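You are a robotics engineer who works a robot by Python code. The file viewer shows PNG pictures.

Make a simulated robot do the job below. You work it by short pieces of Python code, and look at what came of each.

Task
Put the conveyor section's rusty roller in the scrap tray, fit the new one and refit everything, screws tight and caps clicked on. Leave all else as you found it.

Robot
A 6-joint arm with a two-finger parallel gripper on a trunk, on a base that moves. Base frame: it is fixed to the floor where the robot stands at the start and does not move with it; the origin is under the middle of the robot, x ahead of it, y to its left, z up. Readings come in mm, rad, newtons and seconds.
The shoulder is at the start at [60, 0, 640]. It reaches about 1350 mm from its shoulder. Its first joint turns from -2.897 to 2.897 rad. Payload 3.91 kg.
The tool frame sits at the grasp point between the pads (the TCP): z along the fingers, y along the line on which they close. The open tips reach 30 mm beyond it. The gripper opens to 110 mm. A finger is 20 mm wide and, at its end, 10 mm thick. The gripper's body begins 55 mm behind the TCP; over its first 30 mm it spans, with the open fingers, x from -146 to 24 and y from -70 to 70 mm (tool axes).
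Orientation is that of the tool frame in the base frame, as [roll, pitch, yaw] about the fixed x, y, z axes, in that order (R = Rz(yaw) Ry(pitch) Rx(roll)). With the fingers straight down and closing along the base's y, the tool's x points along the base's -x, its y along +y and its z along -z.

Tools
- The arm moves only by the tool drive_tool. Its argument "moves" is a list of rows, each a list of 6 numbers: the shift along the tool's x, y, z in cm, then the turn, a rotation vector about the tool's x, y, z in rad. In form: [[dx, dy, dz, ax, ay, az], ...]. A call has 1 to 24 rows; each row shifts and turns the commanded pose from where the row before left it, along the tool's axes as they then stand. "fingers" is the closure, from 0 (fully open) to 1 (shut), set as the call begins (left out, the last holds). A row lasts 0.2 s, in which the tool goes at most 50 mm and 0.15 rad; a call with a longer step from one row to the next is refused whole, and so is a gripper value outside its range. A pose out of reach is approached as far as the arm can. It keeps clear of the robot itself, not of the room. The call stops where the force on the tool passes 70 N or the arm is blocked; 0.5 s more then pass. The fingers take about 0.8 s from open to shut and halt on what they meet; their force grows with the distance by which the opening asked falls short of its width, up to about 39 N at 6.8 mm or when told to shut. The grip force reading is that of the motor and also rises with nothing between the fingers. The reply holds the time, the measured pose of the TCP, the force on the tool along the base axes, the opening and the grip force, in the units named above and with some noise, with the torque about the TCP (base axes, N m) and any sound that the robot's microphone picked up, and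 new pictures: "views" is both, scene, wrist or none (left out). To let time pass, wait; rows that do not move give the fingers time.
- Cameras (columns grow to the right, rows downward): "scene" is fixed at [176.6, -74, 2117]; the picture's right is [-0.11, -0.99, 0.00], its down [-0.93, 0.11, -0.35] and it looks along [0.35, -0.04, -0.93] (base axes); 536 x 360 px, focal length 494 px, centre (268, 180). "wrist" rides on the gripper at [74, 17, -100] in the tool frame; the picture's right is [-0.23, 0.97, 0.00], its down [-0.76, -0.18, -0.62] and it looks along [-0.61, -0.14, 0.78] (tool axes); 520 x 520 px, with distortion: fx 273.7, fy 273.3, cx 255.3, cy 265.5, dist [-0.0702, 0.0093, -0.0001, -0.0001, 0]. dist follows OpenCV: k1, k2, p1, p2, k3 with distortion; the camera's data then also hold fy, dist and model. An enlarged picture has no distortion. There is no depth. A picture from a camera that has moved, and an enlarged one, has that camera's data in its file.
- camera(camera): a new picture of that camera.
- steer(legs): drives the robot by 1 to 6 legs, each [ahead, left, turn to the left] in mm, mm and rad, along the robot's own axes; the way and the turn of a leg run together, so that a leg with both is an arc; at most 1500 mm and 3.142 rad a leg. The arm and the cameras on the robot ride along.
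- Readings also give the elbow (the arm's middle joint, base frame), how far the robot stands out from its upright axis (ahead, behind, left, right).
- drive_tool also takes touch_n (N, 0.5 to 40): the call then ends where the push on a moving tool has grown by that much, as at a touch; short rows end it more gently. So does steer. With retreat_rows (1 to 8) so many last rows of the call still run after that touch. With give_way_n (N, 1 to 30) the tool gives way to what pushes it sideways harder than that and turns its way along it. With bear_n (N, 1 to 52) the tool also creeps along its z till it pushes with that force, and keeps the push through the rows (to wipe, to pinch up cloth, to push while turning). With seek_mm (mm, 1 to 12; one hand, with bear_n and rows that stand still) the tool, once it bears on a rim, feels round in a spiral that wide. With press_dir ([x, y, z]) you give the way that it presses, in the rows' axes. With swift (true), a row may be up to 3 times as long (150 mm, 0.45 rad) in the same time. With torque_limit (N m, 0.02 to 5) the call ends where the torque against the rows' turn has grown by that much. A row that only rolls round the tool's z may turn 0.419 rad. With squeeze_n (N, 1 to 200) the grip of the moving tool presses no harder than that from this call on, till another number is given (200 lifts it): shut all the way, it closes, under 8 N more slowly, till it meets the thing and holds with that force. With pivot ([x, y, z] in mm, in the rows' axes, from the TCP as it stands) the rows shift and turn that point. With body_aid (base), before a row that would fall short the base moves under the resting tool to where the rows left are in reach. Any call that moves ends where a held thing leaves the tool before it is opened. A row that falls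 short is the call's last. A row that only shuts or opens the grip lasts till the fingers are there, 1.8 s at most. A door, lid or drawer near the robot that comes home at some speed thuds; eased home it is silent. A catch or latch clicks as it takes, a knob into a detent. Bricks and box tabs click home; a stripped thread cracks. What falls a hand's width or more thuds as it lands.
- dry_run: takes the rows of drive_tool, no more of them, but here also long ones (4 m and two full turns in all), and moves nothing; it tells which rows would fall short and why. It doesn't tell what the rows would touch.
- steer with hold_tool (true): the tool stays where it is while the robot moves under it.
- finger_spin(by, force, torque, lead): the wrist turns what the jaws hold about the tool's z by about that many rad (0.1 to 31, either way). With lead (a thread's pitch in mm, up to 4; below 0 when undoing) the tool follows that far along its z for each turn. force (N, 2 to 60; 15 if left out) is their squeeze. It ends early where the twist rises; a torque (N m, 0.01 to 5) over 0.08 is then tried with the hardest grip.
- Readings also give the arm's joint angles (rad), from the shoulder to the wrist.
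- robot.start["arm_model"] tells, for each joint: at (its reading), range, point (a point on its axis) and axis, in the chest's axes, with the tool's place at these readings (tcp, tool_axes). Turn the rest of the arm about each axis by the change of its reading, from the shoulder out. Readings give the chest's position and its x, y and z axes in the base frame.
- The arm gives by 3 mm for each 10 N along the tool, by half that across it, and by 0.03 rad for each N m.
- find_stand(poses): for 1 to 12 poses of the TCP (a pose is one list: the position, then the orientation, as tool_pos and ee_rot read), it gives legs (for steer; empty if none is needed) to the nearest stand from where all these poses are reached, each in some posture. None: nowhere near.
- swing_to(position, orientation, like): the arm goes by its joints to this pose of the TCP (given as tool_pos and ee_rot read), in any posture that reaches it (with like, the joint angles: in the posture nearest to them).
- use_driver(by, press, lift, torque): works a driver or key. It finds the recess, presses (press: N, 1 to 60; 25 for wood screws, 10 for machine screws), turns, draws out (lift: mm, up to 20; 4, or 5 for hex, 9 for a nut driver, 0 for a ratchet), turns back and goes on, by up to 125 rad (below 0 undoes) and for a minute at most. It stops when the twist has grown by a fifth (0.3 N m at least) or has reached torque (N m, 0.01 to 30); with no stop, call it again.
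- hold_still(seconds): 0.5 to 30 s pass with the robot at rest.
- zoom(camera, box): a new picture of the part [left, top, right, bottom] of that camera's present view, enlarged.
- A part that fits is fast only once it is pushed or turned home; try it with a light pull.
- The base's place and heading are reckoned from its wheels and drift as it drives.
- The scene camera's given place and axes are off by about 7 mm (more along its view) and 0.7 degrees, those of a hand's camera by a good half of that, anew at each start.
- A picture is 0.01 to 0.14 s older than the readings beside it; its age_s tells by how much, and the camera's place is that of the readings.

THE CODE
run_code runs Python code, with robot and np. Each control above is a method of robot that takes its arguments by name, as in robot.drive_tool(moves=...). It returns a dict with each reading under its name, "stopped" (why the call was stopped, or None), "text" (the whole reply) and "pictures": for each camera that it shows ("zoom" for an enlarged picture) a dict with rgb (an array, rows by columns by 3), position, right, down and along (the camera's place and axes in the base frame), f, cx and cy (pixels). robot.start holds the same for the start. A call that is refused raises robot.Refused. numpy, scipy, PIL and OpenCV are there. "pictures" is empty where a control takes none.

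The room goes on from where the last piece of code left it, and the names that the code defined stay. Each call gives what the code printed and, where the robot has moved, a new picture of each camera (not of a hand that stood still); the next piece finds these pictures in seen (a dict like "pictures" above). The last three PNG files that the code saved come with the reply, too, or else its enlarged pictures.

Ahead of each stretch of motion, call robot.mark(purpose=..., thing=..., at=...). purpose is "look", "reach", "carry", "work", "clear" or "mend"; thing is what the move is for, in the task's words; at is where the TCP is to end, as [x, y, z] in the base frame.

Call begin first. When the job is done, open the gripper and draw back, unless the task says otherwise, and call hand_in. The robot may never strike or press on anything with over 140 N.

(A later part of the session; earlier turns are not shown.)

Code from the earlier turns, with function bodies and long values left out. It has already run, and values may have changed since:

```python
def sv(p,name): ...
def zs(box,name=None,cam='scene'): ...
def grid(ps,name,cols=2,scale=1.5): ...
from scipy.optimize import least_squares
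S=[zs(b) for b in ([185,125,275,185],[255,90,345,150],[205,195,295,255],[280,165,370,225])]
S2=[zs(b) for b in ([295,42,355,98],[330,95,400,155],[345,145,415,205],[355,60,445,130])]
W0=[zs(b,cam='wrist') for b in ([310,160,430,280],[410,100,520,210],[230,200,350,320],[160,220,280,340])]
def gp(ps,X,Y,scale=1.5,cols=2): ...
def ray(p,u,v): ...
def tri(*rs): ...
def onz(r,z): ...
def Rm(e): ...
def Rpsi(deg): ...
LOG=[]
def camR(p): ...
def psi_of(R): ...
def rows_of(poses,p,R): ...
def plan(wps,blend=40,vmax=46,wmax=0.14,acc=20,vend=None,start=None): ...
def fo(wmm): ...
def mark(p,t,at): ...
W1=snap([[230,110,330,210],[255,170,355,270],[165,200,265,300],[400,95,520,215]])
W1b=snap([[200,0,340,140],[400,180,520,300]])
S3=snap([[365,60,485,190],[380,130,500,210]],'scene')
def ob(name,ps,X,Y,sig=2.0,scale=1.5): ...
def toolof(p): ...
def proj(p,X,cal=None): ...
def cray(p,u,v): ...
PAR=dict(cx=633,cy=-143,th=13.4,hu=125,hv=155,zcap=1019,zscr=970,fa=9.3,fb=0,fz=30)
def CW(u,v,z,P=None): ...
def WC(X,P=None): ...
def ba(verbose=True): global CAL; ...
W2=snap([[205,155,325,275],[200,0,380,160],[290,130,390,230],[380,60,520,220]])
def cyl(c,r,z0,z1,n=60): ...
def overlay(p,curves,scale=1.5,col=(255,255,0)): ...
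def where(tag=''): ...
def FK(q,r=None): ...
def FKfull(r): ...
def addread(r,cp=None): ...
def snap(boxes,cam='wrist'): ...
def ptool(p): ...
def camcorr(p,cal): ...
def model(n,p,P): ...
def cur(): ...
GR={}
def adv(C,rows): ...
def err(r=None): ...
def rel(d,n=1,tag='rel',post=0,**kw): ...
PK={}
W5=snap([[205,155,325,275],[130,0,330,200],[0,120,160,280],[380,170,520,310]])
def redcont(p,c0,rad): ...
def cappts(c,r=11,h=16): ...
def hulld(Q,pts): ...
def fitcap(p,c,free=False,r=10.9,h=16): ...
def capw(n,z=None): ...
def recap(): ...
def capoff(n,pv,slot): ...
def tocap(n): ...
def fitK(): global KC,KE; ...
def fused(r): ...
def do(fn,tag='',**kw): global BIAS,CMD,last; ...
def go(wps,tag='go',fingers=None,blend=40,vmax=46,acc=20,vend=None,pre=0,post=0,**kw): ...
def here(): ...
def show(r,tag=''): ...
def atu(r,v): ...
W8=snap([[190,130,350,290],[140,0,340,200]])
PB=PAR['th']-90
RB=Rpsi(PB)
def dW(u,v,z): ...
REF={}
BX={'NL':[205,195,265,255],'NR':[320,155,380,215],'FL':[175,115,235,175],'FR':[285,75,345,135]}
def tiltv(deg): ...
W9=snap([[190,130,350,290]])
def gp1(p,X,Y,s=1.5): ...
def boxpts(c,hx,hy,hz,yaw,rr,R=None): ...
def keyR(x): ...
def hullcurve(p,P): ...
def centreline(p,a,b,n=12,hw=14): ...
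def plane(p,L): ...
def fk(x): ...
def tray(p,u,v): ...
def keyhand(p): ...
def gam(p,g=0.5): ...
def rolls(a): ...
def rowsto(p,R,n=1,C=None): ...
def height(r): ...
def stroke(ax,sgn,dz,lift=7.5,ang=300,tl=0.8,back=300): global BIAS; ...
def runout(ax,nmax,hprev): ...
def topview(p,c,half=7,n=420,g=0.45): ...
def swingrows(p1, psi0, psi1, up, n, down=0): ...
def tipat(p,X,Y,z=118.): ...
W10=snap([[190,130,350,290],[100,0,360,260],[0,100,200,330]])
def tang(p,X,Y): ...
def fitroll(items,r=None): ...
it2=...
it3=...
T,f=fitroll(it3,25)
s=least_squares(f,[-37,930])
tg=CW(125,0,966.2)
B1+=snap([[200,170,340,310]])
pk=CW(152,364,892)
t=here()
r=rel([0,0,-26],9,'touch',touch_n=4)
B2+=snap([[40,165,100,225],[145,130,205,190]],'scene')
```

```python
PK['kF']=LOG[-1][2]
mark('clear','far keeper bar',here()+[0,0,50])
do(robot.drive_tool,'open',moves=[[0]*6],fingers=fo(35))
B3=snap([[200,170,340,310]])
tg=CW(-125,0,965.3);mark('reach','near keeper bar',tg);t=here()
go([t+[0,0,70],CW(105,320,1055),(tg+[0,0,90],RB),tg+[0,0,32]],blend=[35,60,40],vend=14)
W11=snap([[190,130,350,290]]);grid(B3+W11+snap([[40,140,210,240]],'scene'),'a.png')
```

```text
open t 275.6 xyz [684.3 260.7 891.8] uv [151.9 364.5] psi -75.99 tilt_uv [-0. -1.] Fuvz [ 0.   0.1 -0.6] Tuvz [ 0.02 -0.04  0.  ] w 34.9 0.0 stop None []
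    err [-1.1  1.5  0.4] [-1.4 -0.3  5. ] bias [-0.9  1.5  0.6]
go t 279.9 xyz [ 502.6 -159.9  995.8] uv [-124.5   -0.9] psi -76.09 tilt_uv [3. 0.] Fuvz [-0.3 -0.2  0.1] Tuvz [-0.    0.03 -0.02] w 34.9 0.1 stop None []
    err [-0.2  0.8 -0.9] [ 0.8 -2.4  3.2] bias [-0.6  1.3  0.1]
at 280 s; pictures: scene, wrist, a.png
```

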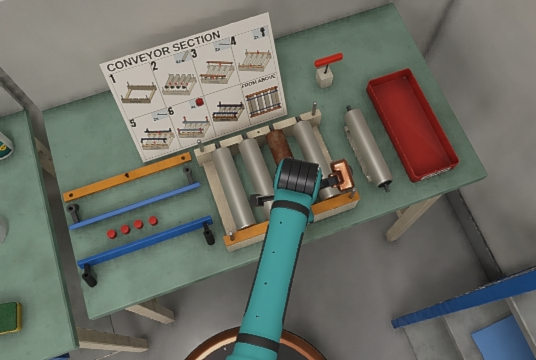

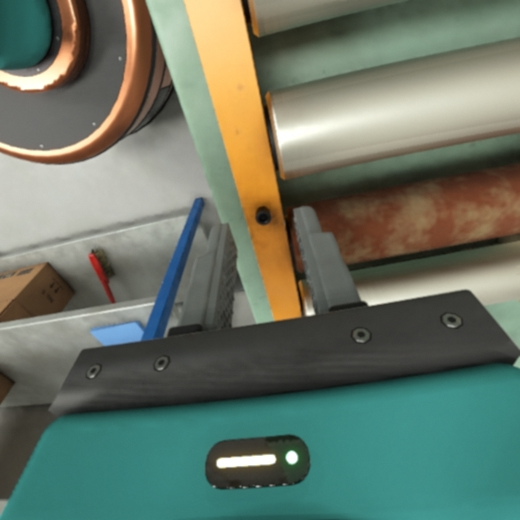

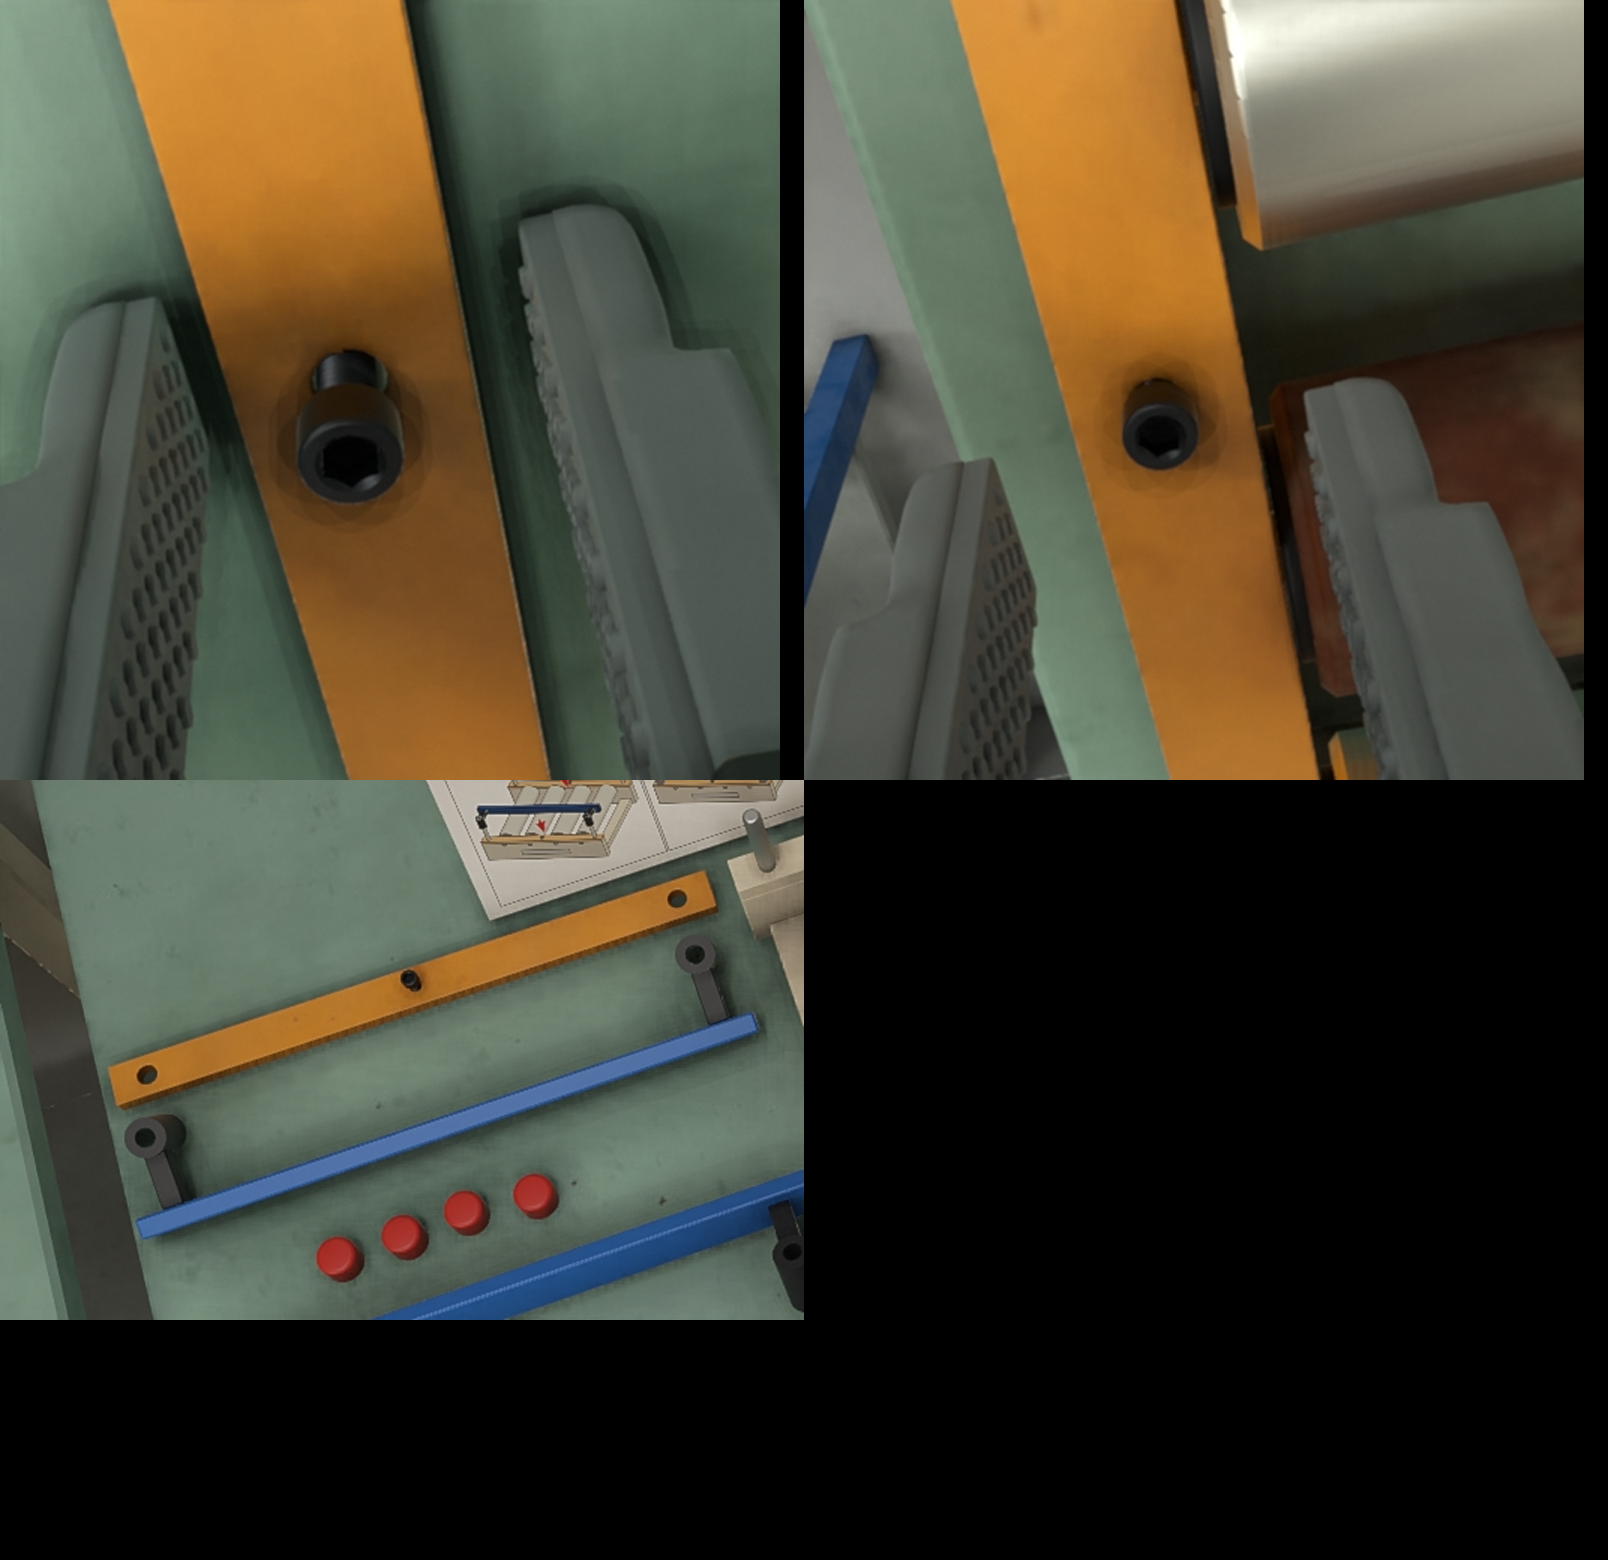

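```python
print(WC(onz(cray(*gp1(W11[0],1160-804,436)),952.6)))
tg=CW(-125,0,966.2)
go([(tg,RB)],vend=7,acc=12,touch_n=5)
r=do(robot.drive_tool,'grip',moves=[[0]*6],fingers=1.0);GR['kN']=LOG[-1][2]
B4=snap([[200,170,340,310]]);assert 21<r['gripper_width']<25
mark('carry','near keeper bar',CW(-136,364,893))
r=rel([0,0,70],14,'lift',touch_n=9);assert not r['stopped']
B4+=snap([[200,170,340,310]])
REF['kN']=(LOG[-1][2],snap([BX['NL'],BX['NR']],'scene'),B4[1:])
grid(B4+REF['kN'][1],'a.png')
```

```text
[-124.23   -0.1   952.6 ]
go t 281.6 xyz [ 502.2 -159.7  966. ] uv [-124.8   -0.6] psi -76.11 tilt_uv [ 2. -0.] Fuvz [-0.2 -0.1 -0.5] Tuvz [-0.01  0.    0.  ] w 34.9 0.0 stop None []
    err [-0.3  0.7 -0.1] [ 0.1 -1.8  2.9] bias [-0.5  1.1 -0. ]
grip t 282.1 xyz [ 502.2 -158.9  966.2] uv [-124.6    0.1] psi -76.14 tilt_uv [ 2. -1.] Fuvz [-0.2 -0.5  0.7] Tuvz [ 0.09 -0.02  0.01] w 23.7 39.2 stop None []
    err [-0.3  1.5  0.1] [-0.1 -1.9  2.3] bias [-0.4  1.2  0. ]
lift t 285.4 xyz [ 501.9 -159.8 1035.6] uv [-125.1   -0.7] psi -76.13 tilt_uv [1. 2.] Fuvz [-0.1 -0.1 -2.6] Tuvz [-0.01 -0.01  0.01] w 23.7 39.1 stop None []
    err [-0.6  0.6 -0.6] [ 2.  -0.9  2.6] bias [-0.5  1.  -0.2]
at 285 s; pictures: scene, wrist, a.png
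```

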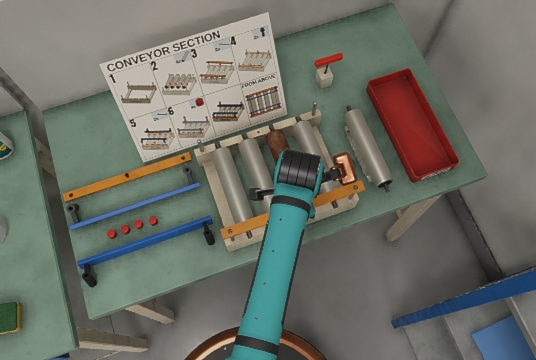

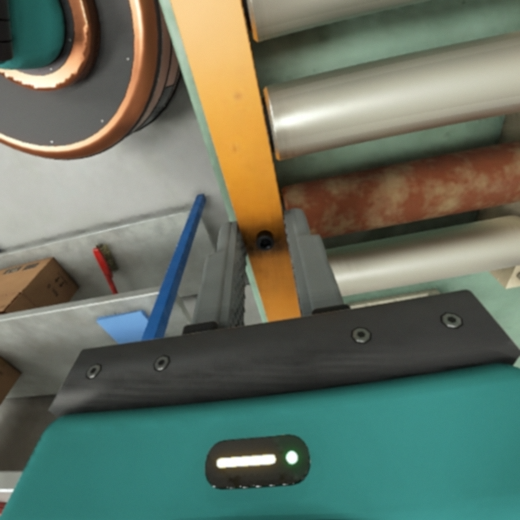

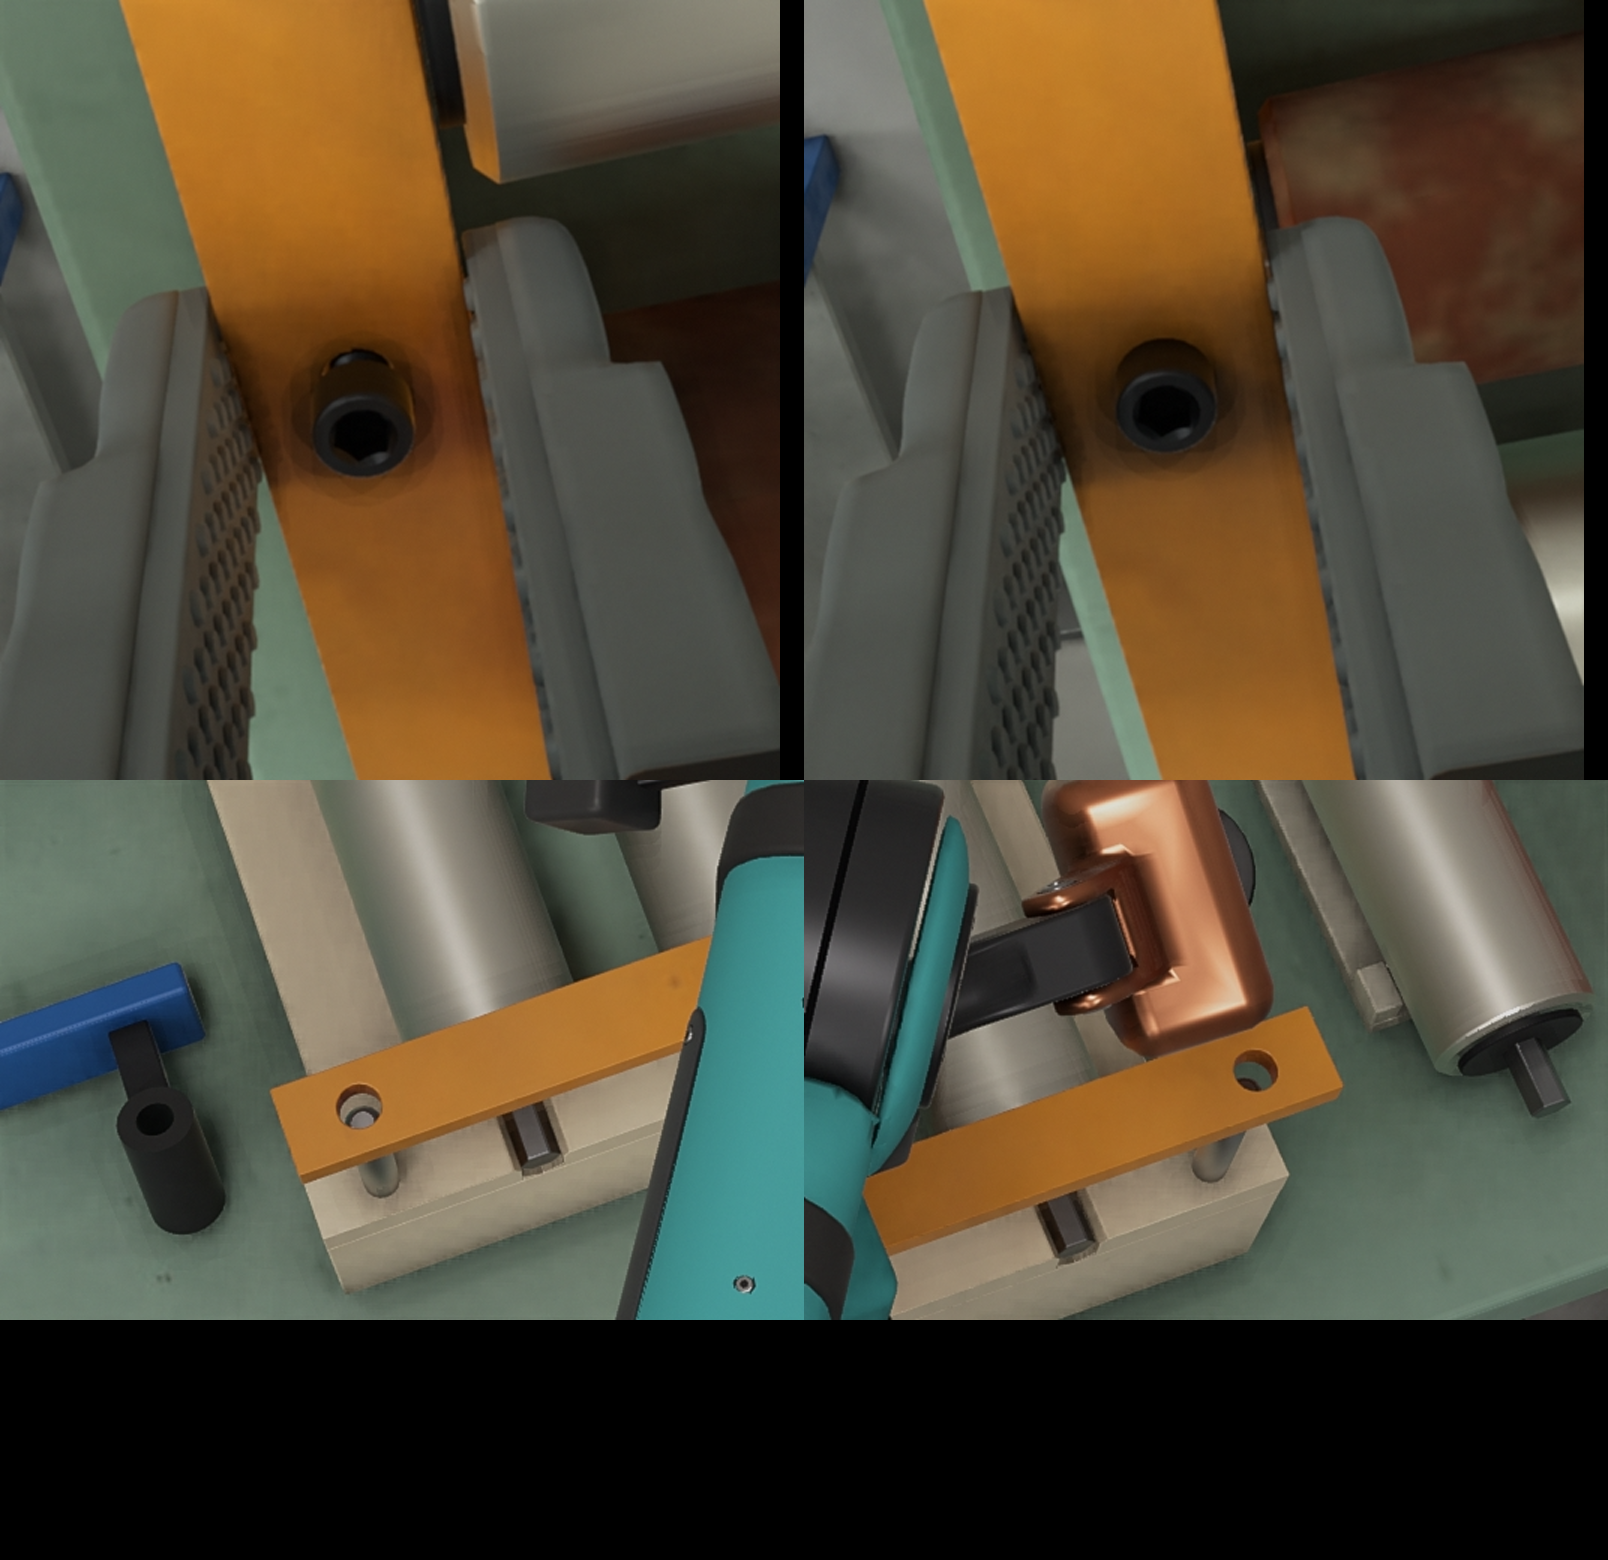

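```python
pk=CW(-134,364,892);t=here()
go([t+[0,0,28],(CW(-132,364,1063),RB),pk+[0,0,60],pk+[0,0,14]],blend=[24,36,25],vend=14)
r=rel([0,0,-20],8,'touch',touch_n=4);assert r['stopped']
PK['kN']=LOG[-1][2]
B5=snap([[200,170,340,310]])
mark('clear','near keeper bar',here()+[0,0,50])
do(robot.drive_tool,'open',moves=[[0]*6],fingers=fo(35))
B5+=snap([[200,170,340,310]]);grid(B5,'b.png')
S13=snap([[245,105,305,165],[275,175,335,235],[325,90,385,150],[350,145,410,205]],'scene');grid(S13,'a.png')
```

```text
go t 289.0 xyz [406.  193.1 905.3] uv [-134.6  364.9] psi -76.19 tilt_uv [ 3. -1.] Fuvz [-0.2 -0.5 -2.2] Tuvz [0.02 0.01 0.  ] w 23.7 38.6 stop None []
    err [-1.3  1.8 -0.9] [-0.4 -3.4  1.6] bias [-0.8  1.3 -0.4]
touch t 291.0 xyz [406.  193.  893.4] uv [-134.6  364.8] psi -76.16 tilt_uv [ 3. -1.] Fuvz [ 0.2 -1.2 -2.2] Tuvz [ 0.03 -0.03 -0.01] w 23.7 39.1 stop stopped in row 8: the force on the tool changed by as much as was asked []
    err [-1.3  1.7 -0.4] [-0.4 -2.8  2. ] bias [-0.8  1.3 -0.4]
open t 291.5 xyz [405.7 192.9 893. ] uv [-134.9  364.8] psi -76.12 tilt_uv [ 2. -1.] Fuvz [-0.2  0.1 -1. ] Tuvz [0.   0.   0.02] w 34.7 0.0 stop None []
    err [-1.5  1.5 -0.9] [-0.3 -2.1  2.7] bias [-1.1  1.3 -0.6]
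at 292 s; pictures: scene, wrist, b.png, a.png
```

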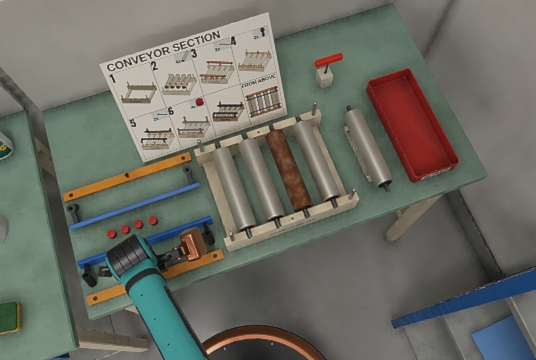

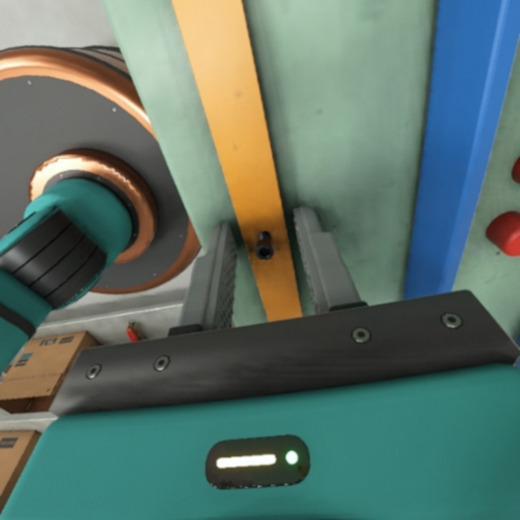

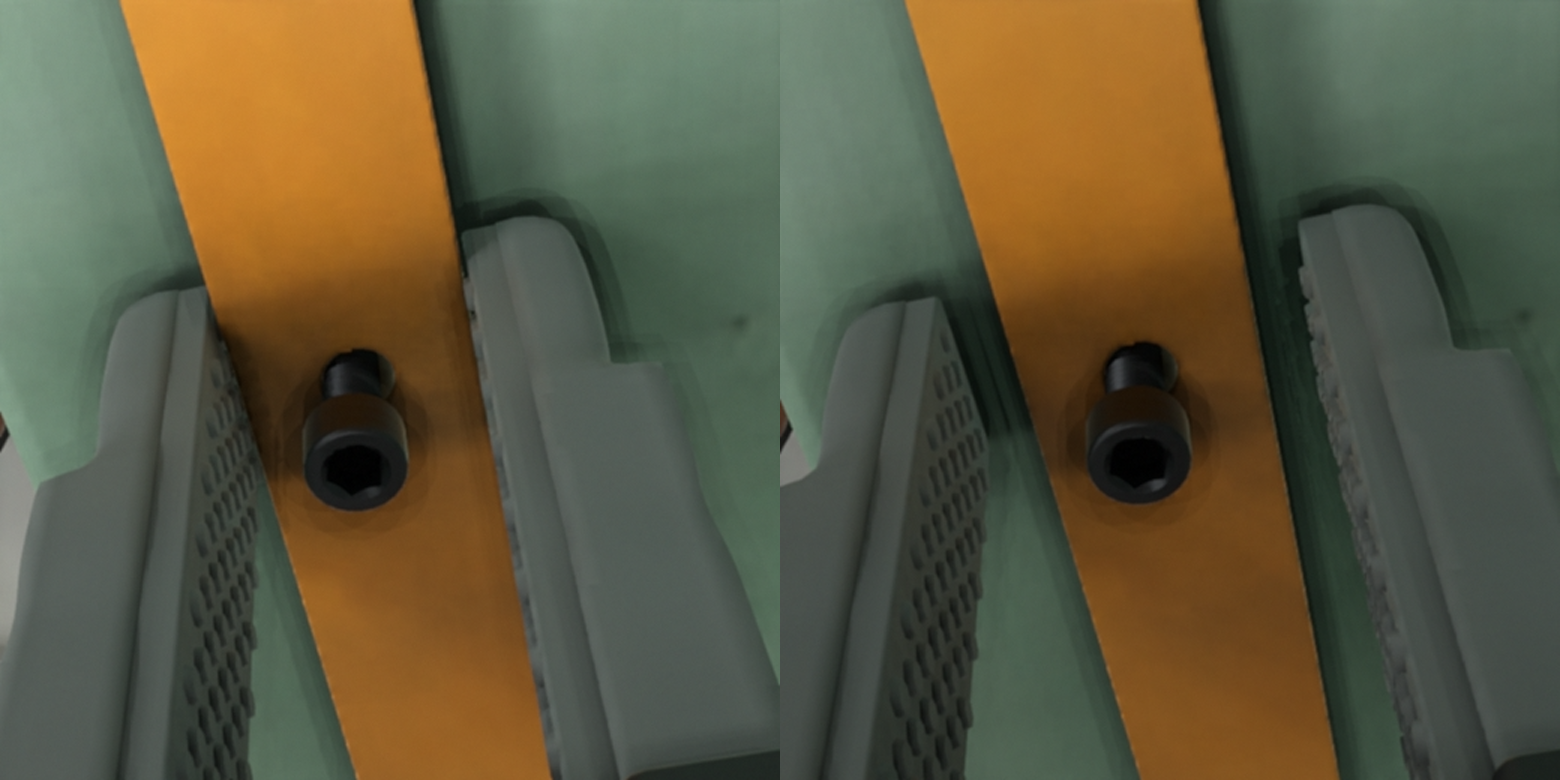

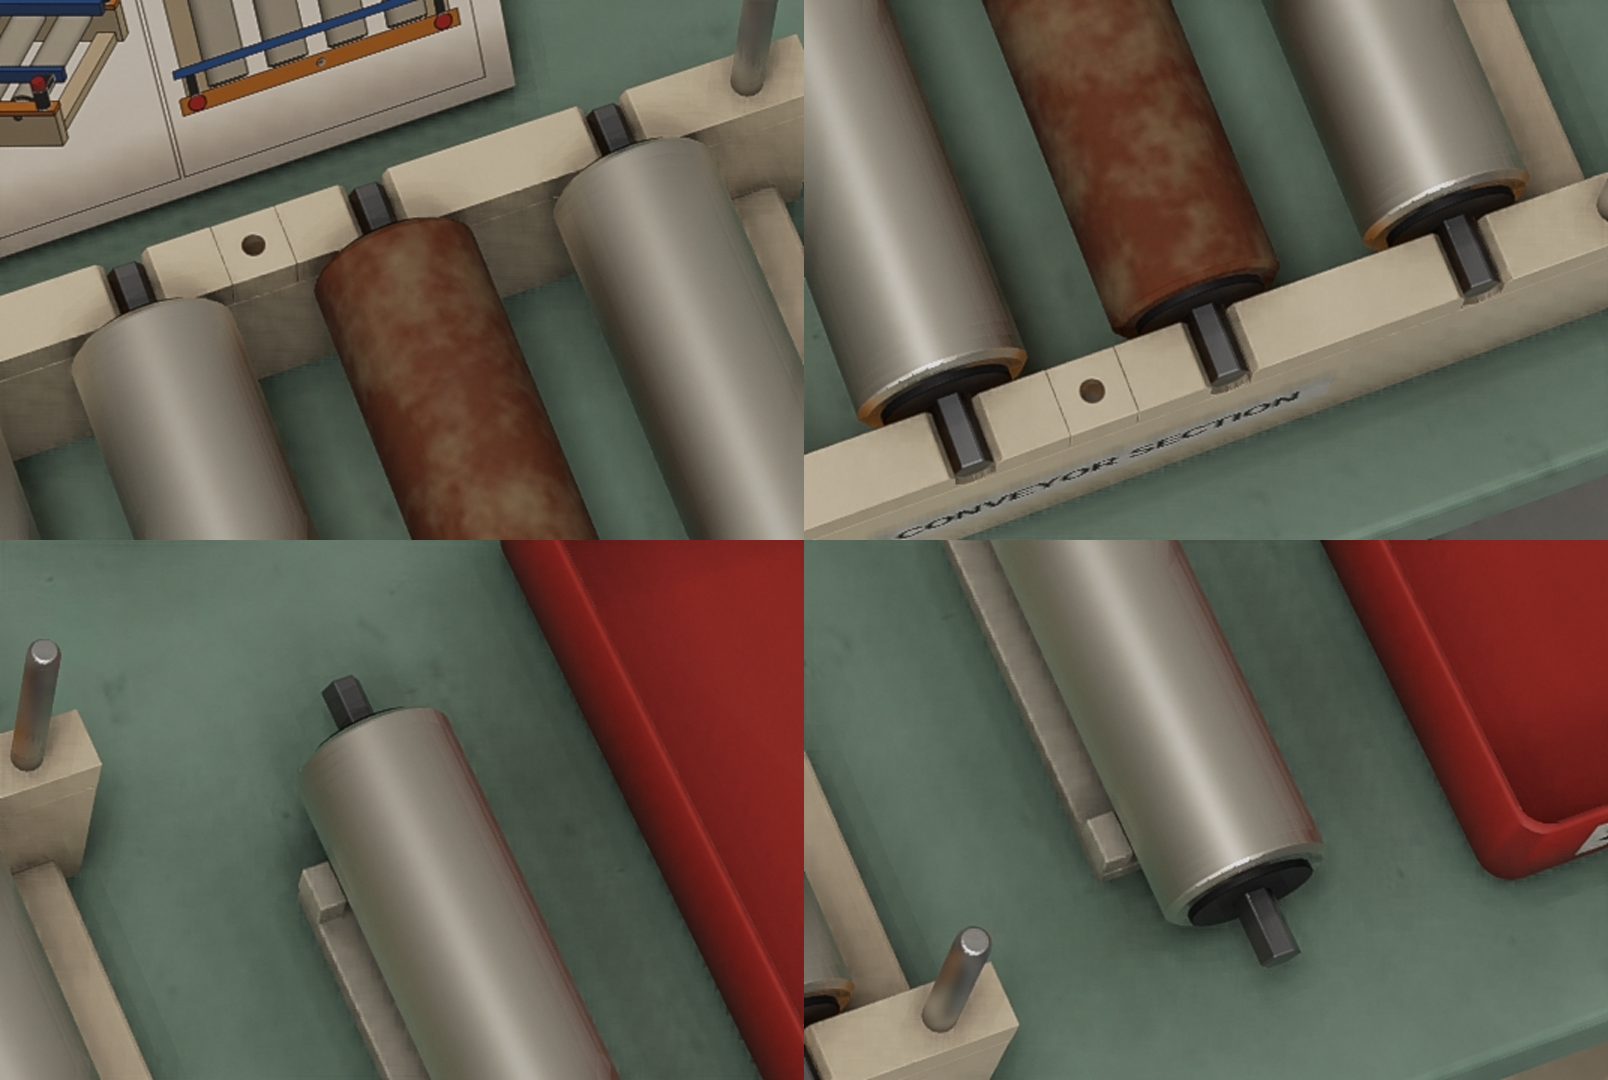

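```python
print('tray FL',WC(tri(cray(*gp(S2,972,703)),cray(*gp(W1b,1420,368)))[0]),'NL',WC(tri(cray(*gp(S2,735,826)),cray(*gp(W0,1205,1008)))[0]))
for n,x in (('FL',gp(S2,970,701)),('FR',gp(S2,1275,605)),('NL',gp(S3,1045,318)),('NR',gp(S3,1333,215))): print(n,WC(onz(cray(*x),905)))
for n,x in (('rustF',gp(S13,366,185)),('rustN',gp(S13,1230,378))): print(n,WC(onz(cray(*x),931)))
for n,x in (('holeF',gp(S13,253,245)),('holeN',gp(S13,1091,391))): print(n,WC(onz(cray(*x),935)))
RR=Rpsi(PAR['th'])
BIAS=np.array([-0.9,1.2,0.3])
tg=CW(0,-37.5,942);mark('reach','rusty roller',tg);t=here()
go([(t+[0,0,70],RB),(CW(-105,320,1055),Rpsi(PB+15)),(tg+[0,0,115],RR),tg+[0,0,52]],blend=[35,60,40],vend=14,fingers=fo(36))
W12=snap([[160,90,370,300],[120,0,340,200]]);grid(W12,'a.png')
```

```text
tray FL [ 181.64 -350.08  902.72] NL [-123.58 -348.76  902.9 ]
FL [ 181.32 -348.97  905.  ]
FR [ 179.94 -470.2   905.  ]
NL [-124.1  -345.17  905.  ]
NR [-123.7 -469.8  905. ]
rustF [133.22 -38.08 931.  ]
rustN [-134.16  -37.26  931.  ]
holeF [124.39   0.25 935.  ]
holeN [-125.56    0.49  935.  ]
go t 295.4 xyz [ 633.  -165.7  994.4] uv [  0.8 -37.5] psi 13.45 tilt_uv [0. 4.] Fuvz [ 0.1 -0.8 -0.4] Tuvz [ 0.07 -0.01 -0.04] w 35.7 0.1 stop None []
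    err [-0.1  1.4  0.7] [ 3.8  0.8 -4.8] bias [-0.6  1.3  0.4]
at 295 s; pictures: scene, wrist, a.png
```

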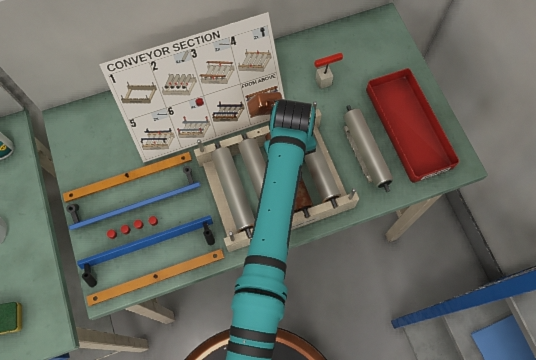

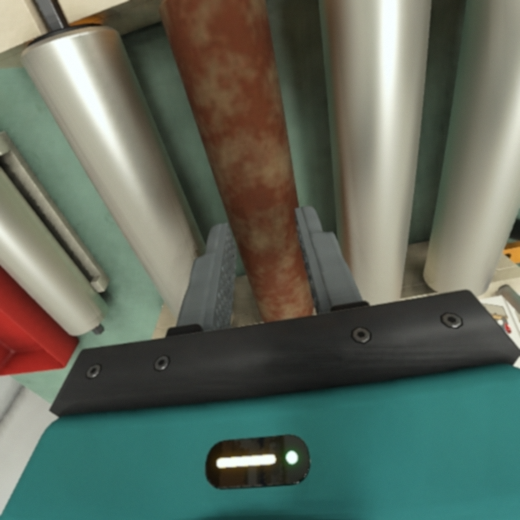

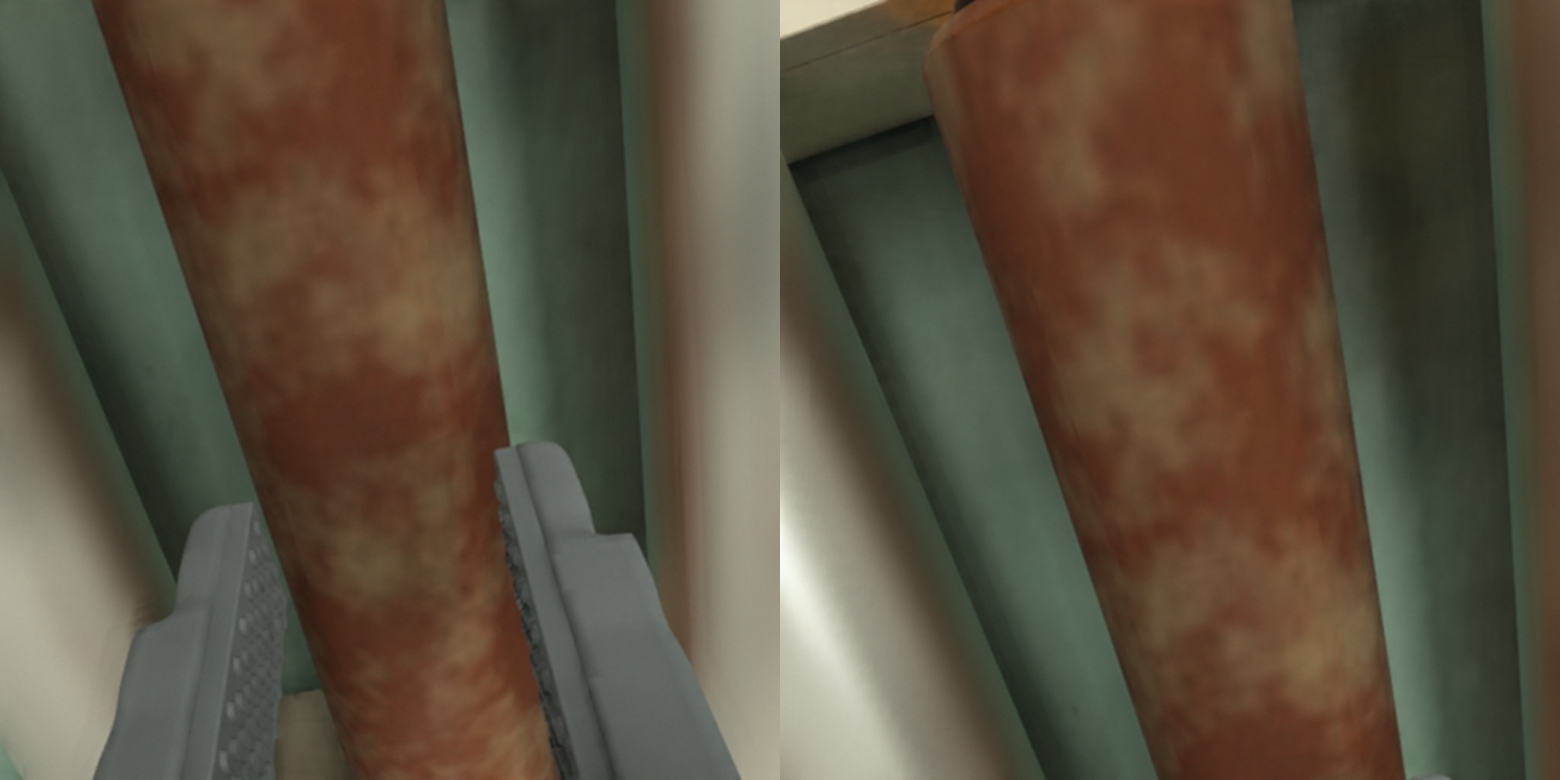

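```python
it3b=it3+[(W12[0],95,5),(W12[0],345,760),(W12[0],446,5),(W12[0],507,430)]
T,f=fitroll(it3b);s=least_squares(f,[-37,925,25]);print('rusty',s.x,s.fun)
T,f=fitroll(it3b[-4:],25);s2=least_squares(f,[-37,925]);print('rusty',s2.x,s2.fun)
tg=CW(0,-37.5,942.5)
go([(tg,RR)],vend=8,acc=7,vmax=14,fingers=fo(64),pre=1,touch_n=6)
R0_=snap([[120,0,380,260]])
r=do(robot.drive_tool,'grip',moves=[[0]*6],fingers=1.0);GR['rust']=LOG[-1][2];assert 46<r['gripper_width']<52
R1_=snap([[120,0,380,260],[0,0,200,200]])
mark('carry','rusty roller',CW(28,-409,908))
r=rel([0,0,20],5,'lift',touch_n=25)
REF['roll']=(LOG[-1][2],snap([[245,105,305,165],[275,175,335,235]],'scene'),snap([[120,0,380,260]]))
grid(R1_[:1]+REF['roll'][2]+REF['roll'][1],'a.png')
```

```text
rusty [-38.13 925.21  24.96] [-0.79 -0.11  0.44 -0.89 -0.35  0.43  0.27  0.84  0.22 -0.08  0.6  -0.09 -0.49]
rusty [-38.44 924.88] [-0.34  0.34  0.2  -0.21]
go t 298.4 xyz [ 632.1 -166.   942.5] uv [ -0.2 -37.5] psi 13.82 tilt_uv [5. 3.] Fuvz [ 0.9  0.4 -0.9] Tuvz [ 0.01 -0.   -0.03] w 63.7 0.0 stop None []
    err [-0.8  1.2  0.4] [ 3.7 -4.   1.7] bias [-0.7  1.2  0.4]
grip t 299.4 xyz [ 632.2 -166.3  942.4] uv [ -0.1 -37.9] psi 13.79 tilt_uv [5. 2.] Fuvz [-0.1 -1.8  0.4] Tuvz [-0.09  0.01 -0.05] w 49.3 38.8 stop None []
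    err [-0.6  0.8  0.3] [ 2.6 -4.5  1. ] bias [-0.7  1.1  0.4]
lift t 301.2 xyz [ 632.3 -166.2  962.6] uv [ -0.  -37.8] psi 13.81 tilt_uv [3. 3.] Fuvz [ 1.   0.3 -7. ] Tuvz [-0.02  0.    0.01] w 49.3 38.7 stop None []
    err [-0.6  1.   0.5] [ 3.4 -2.4  1.4] bias [-0.7  1.1  0.4]
at 301 s; pictures: scene, wrist, a.png
```

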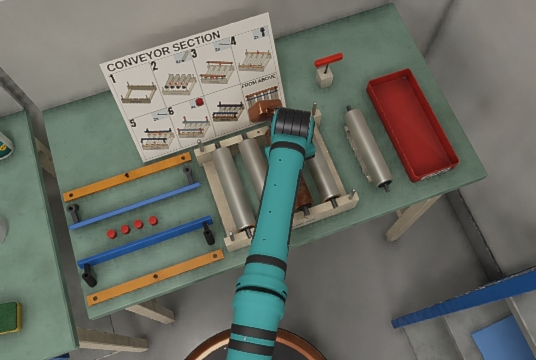

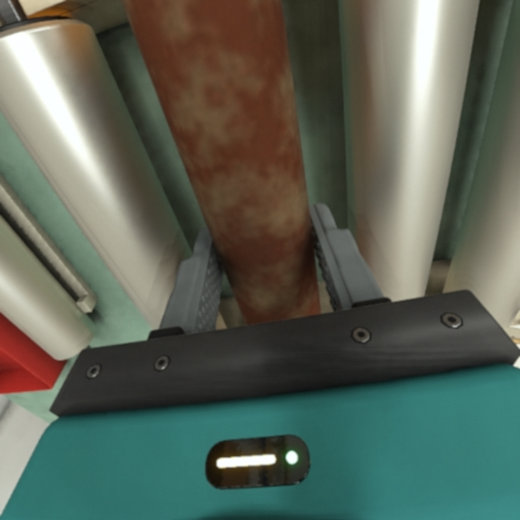

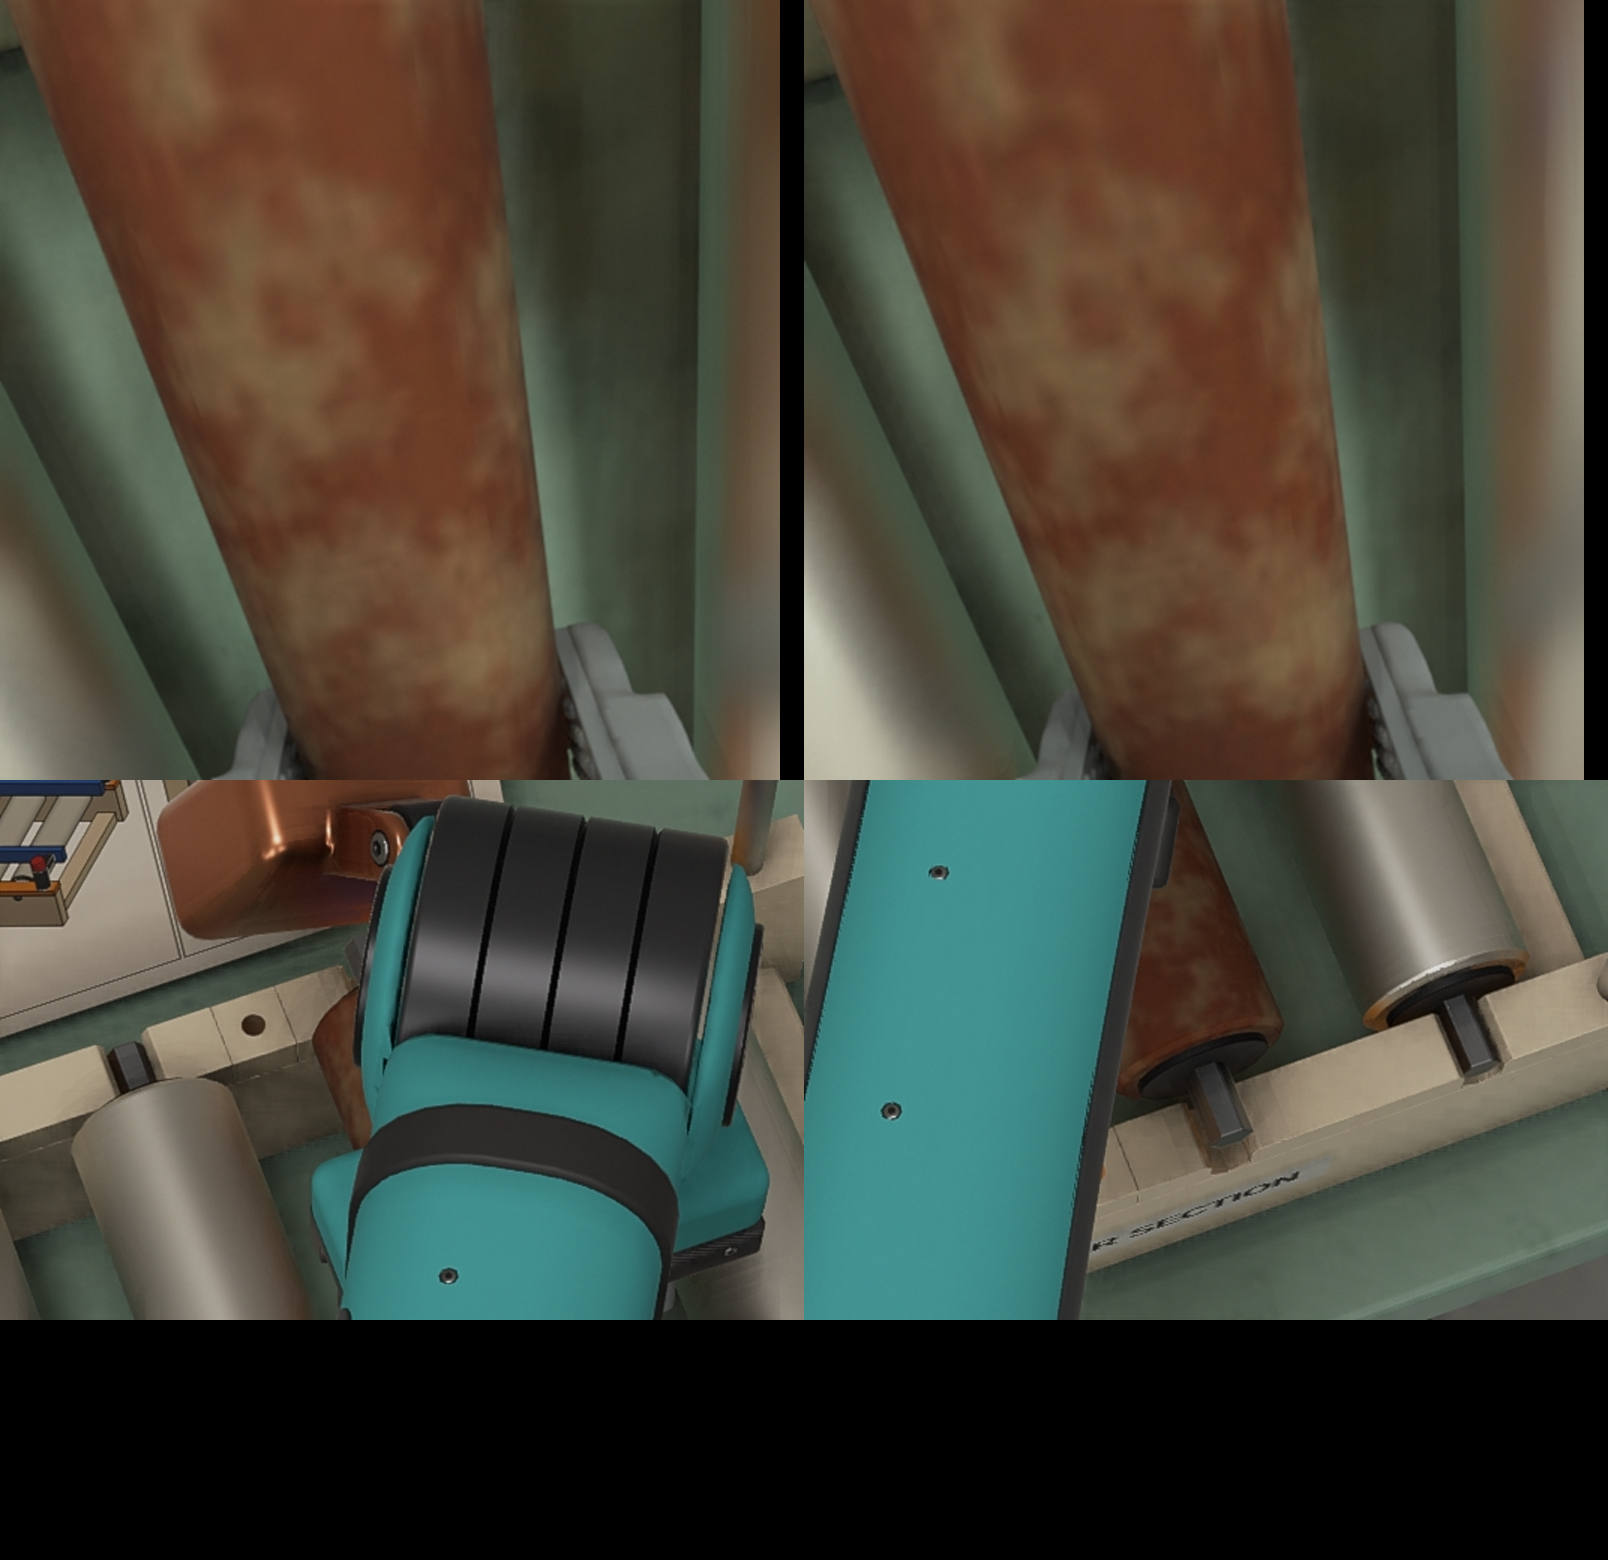

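```python
pk=CW(28.5,-409,907);t=here()
go([t+[0,0,92],(pk+[0,0,148],RR),pk+[0,0,10]],blend=[45,70],vend=12,acc=16,vmax=42)
T1=snap([[345,60,475,190]],'scene')
r=rel([0,0,-16],8,'touch',touch_n=6)
grid(T1+snap([[345,60,475,190]],'scene'),'a.png')
```

```text
go t 305.6 xyz [ 748.2 -520.8  917.2] uv [  28.4 -409.8] psi 13.82 tilt_uv [3. 4.] Fuvz [-0.2  0.1 -6.2] Tuvz [ 0.02  0.   -0.03] w 49.3 39.1 stop None []
    err [-0.5  0.3  0.6] [ 4.9 -1.9  1.5] bias [-0.7  1.1  0.4]
touch t 307.4 xyz [ 747.5 -519.7  905.1] uv [  28.  -408.5] psi 13.77 tilt_uv [5. 2.] Fuvz [-0.8 -0.1 -0.6] Tuvz [-0.05 -0.01 -0.05] w 49.3 39.1 stop None []
    err [-1.2  1.5  4.5] [ 3.5 -4.1  0.8] bias [-0.9  1.2  1.9]
at 307 s; pictures: scene, wrist, a.png
```

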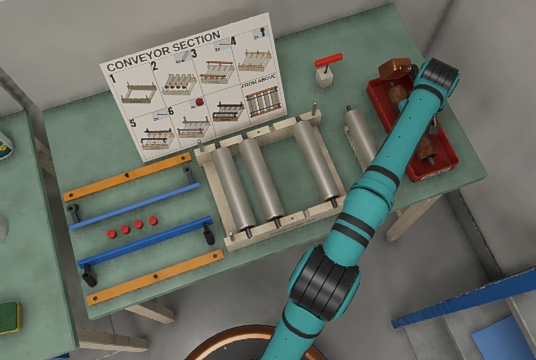

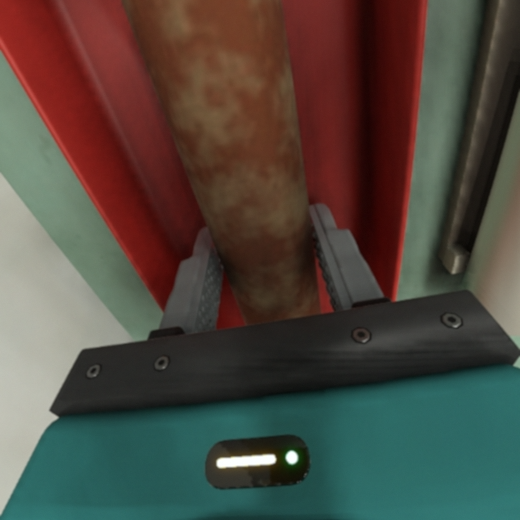

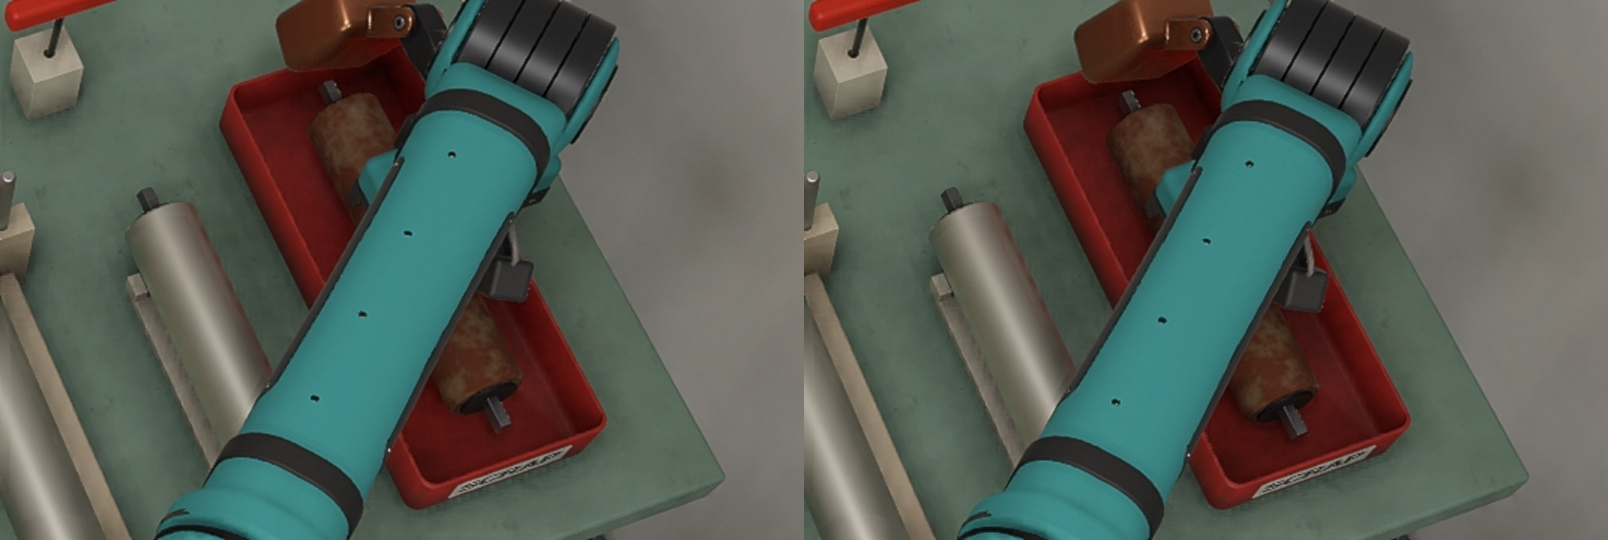

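```python
BIAS=np.array([-0.7,1.1,0.4])
def tang3(p,X,Y):
    o,d=cray(*gp1(p,X,Y));o2=WC(o);return o2,WC(o+d)-o2
itn=[(W1[1],240,257),(W1[1],770,141),(W1[1],292,547),(W1[3],10,548),(W1[3],350,479),(W1[3],10,772),(W1[3],370,706),(W2[0],572,498),(W2[0],620,769),(W5[0],385,543),(W5[0],200,576),(W0[2],215,312),(W0[2],470,740),(W0[2],408,212),(W0[2],645,715),(W2[3],30,756),(W2[3],560,654)]
T=[tang3(*i) for i in itn]
def f(x):
    a=np.array([0,x[0],x[1]]);e=np.array([1,x[2]/1000,x[3]/1000]);out=[]
    for o,d in T:
        n=np.cross(d,e);n/=np.linalg.norm(n);out.append(abs((a-o)@n)-25)
    return np.r_[out,x[3]/3]
s=least_squares(f,[-264,893,0,0],loss='soft_l1');print(s.x,s.fun);NEW=s.x
def hexax(v,z,u0,u1,ang,af=11.):
    r=af/np.sqrt(3);a=np.radians(ang+np.arange(7)*60)
    A=[CW(u0,v+r*np.cos(k),z+r*np.sin(k)) for k in a];B=[CW(u1,v+r*np.cos(k),z+r*np.sin(k)) for k in a]
    return [B]+[[A[i],B[i]] for i in range(4)]
cv_=hexax(NEW[0]-0.12*NEW[2],NEW[1],-113,-133.5,0)+hexax(NEW[0]+0.12*NEW[2],NEW[1],113,133.5,0)
def crop(p,c,h=70,sc_=5):
    q=dict(p);u,v=proj(p,c);u0=int(np.clip(u-h,0,p['rgb'].shape[1]-2*h));v0=int(np.clip(v-h,0,p['rgb'].shape[0]-2*h))
    q['rgb']=gam(p,0.6)['rgb'][v0:v0+2*h,u0:u0+2*h];q['cx']=p['cx']-u0;q['cy']=p['cy']-v0;return q
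cn=CW(-124,NEW[0],NEW[1]);cf=CW(124,NEW[0],NEW[1])
ps=[crop(W1[1],cn),crop(W2[0],cn),crop(W0[2],cn),crop(W5[0],cf),crop(S13[3],cn,45),crop(S13[2],cf,45)]
grid([overlay(p,cv_,scale=520/p['rgb'].shape[0]) for p in ps],'a.png',cols=3,scale=1)
grid([overlay(p,[],scale=520/p['rgb'].shape[0]) for p in ps],'b.png',cols=3,scale=1)
```

```text
[-265.41  893.36   -2.5    -0.29] [-0.09 -0.01 -0.18  1.12  0.04 -2.18 -0.92 -0.65 -0.02 -0.53 -0.    0.69 -0.24  0.98 -0.66 -0.6  -1.11 -0.1 ]
at 307 s; pictures: a.png, b.png
```

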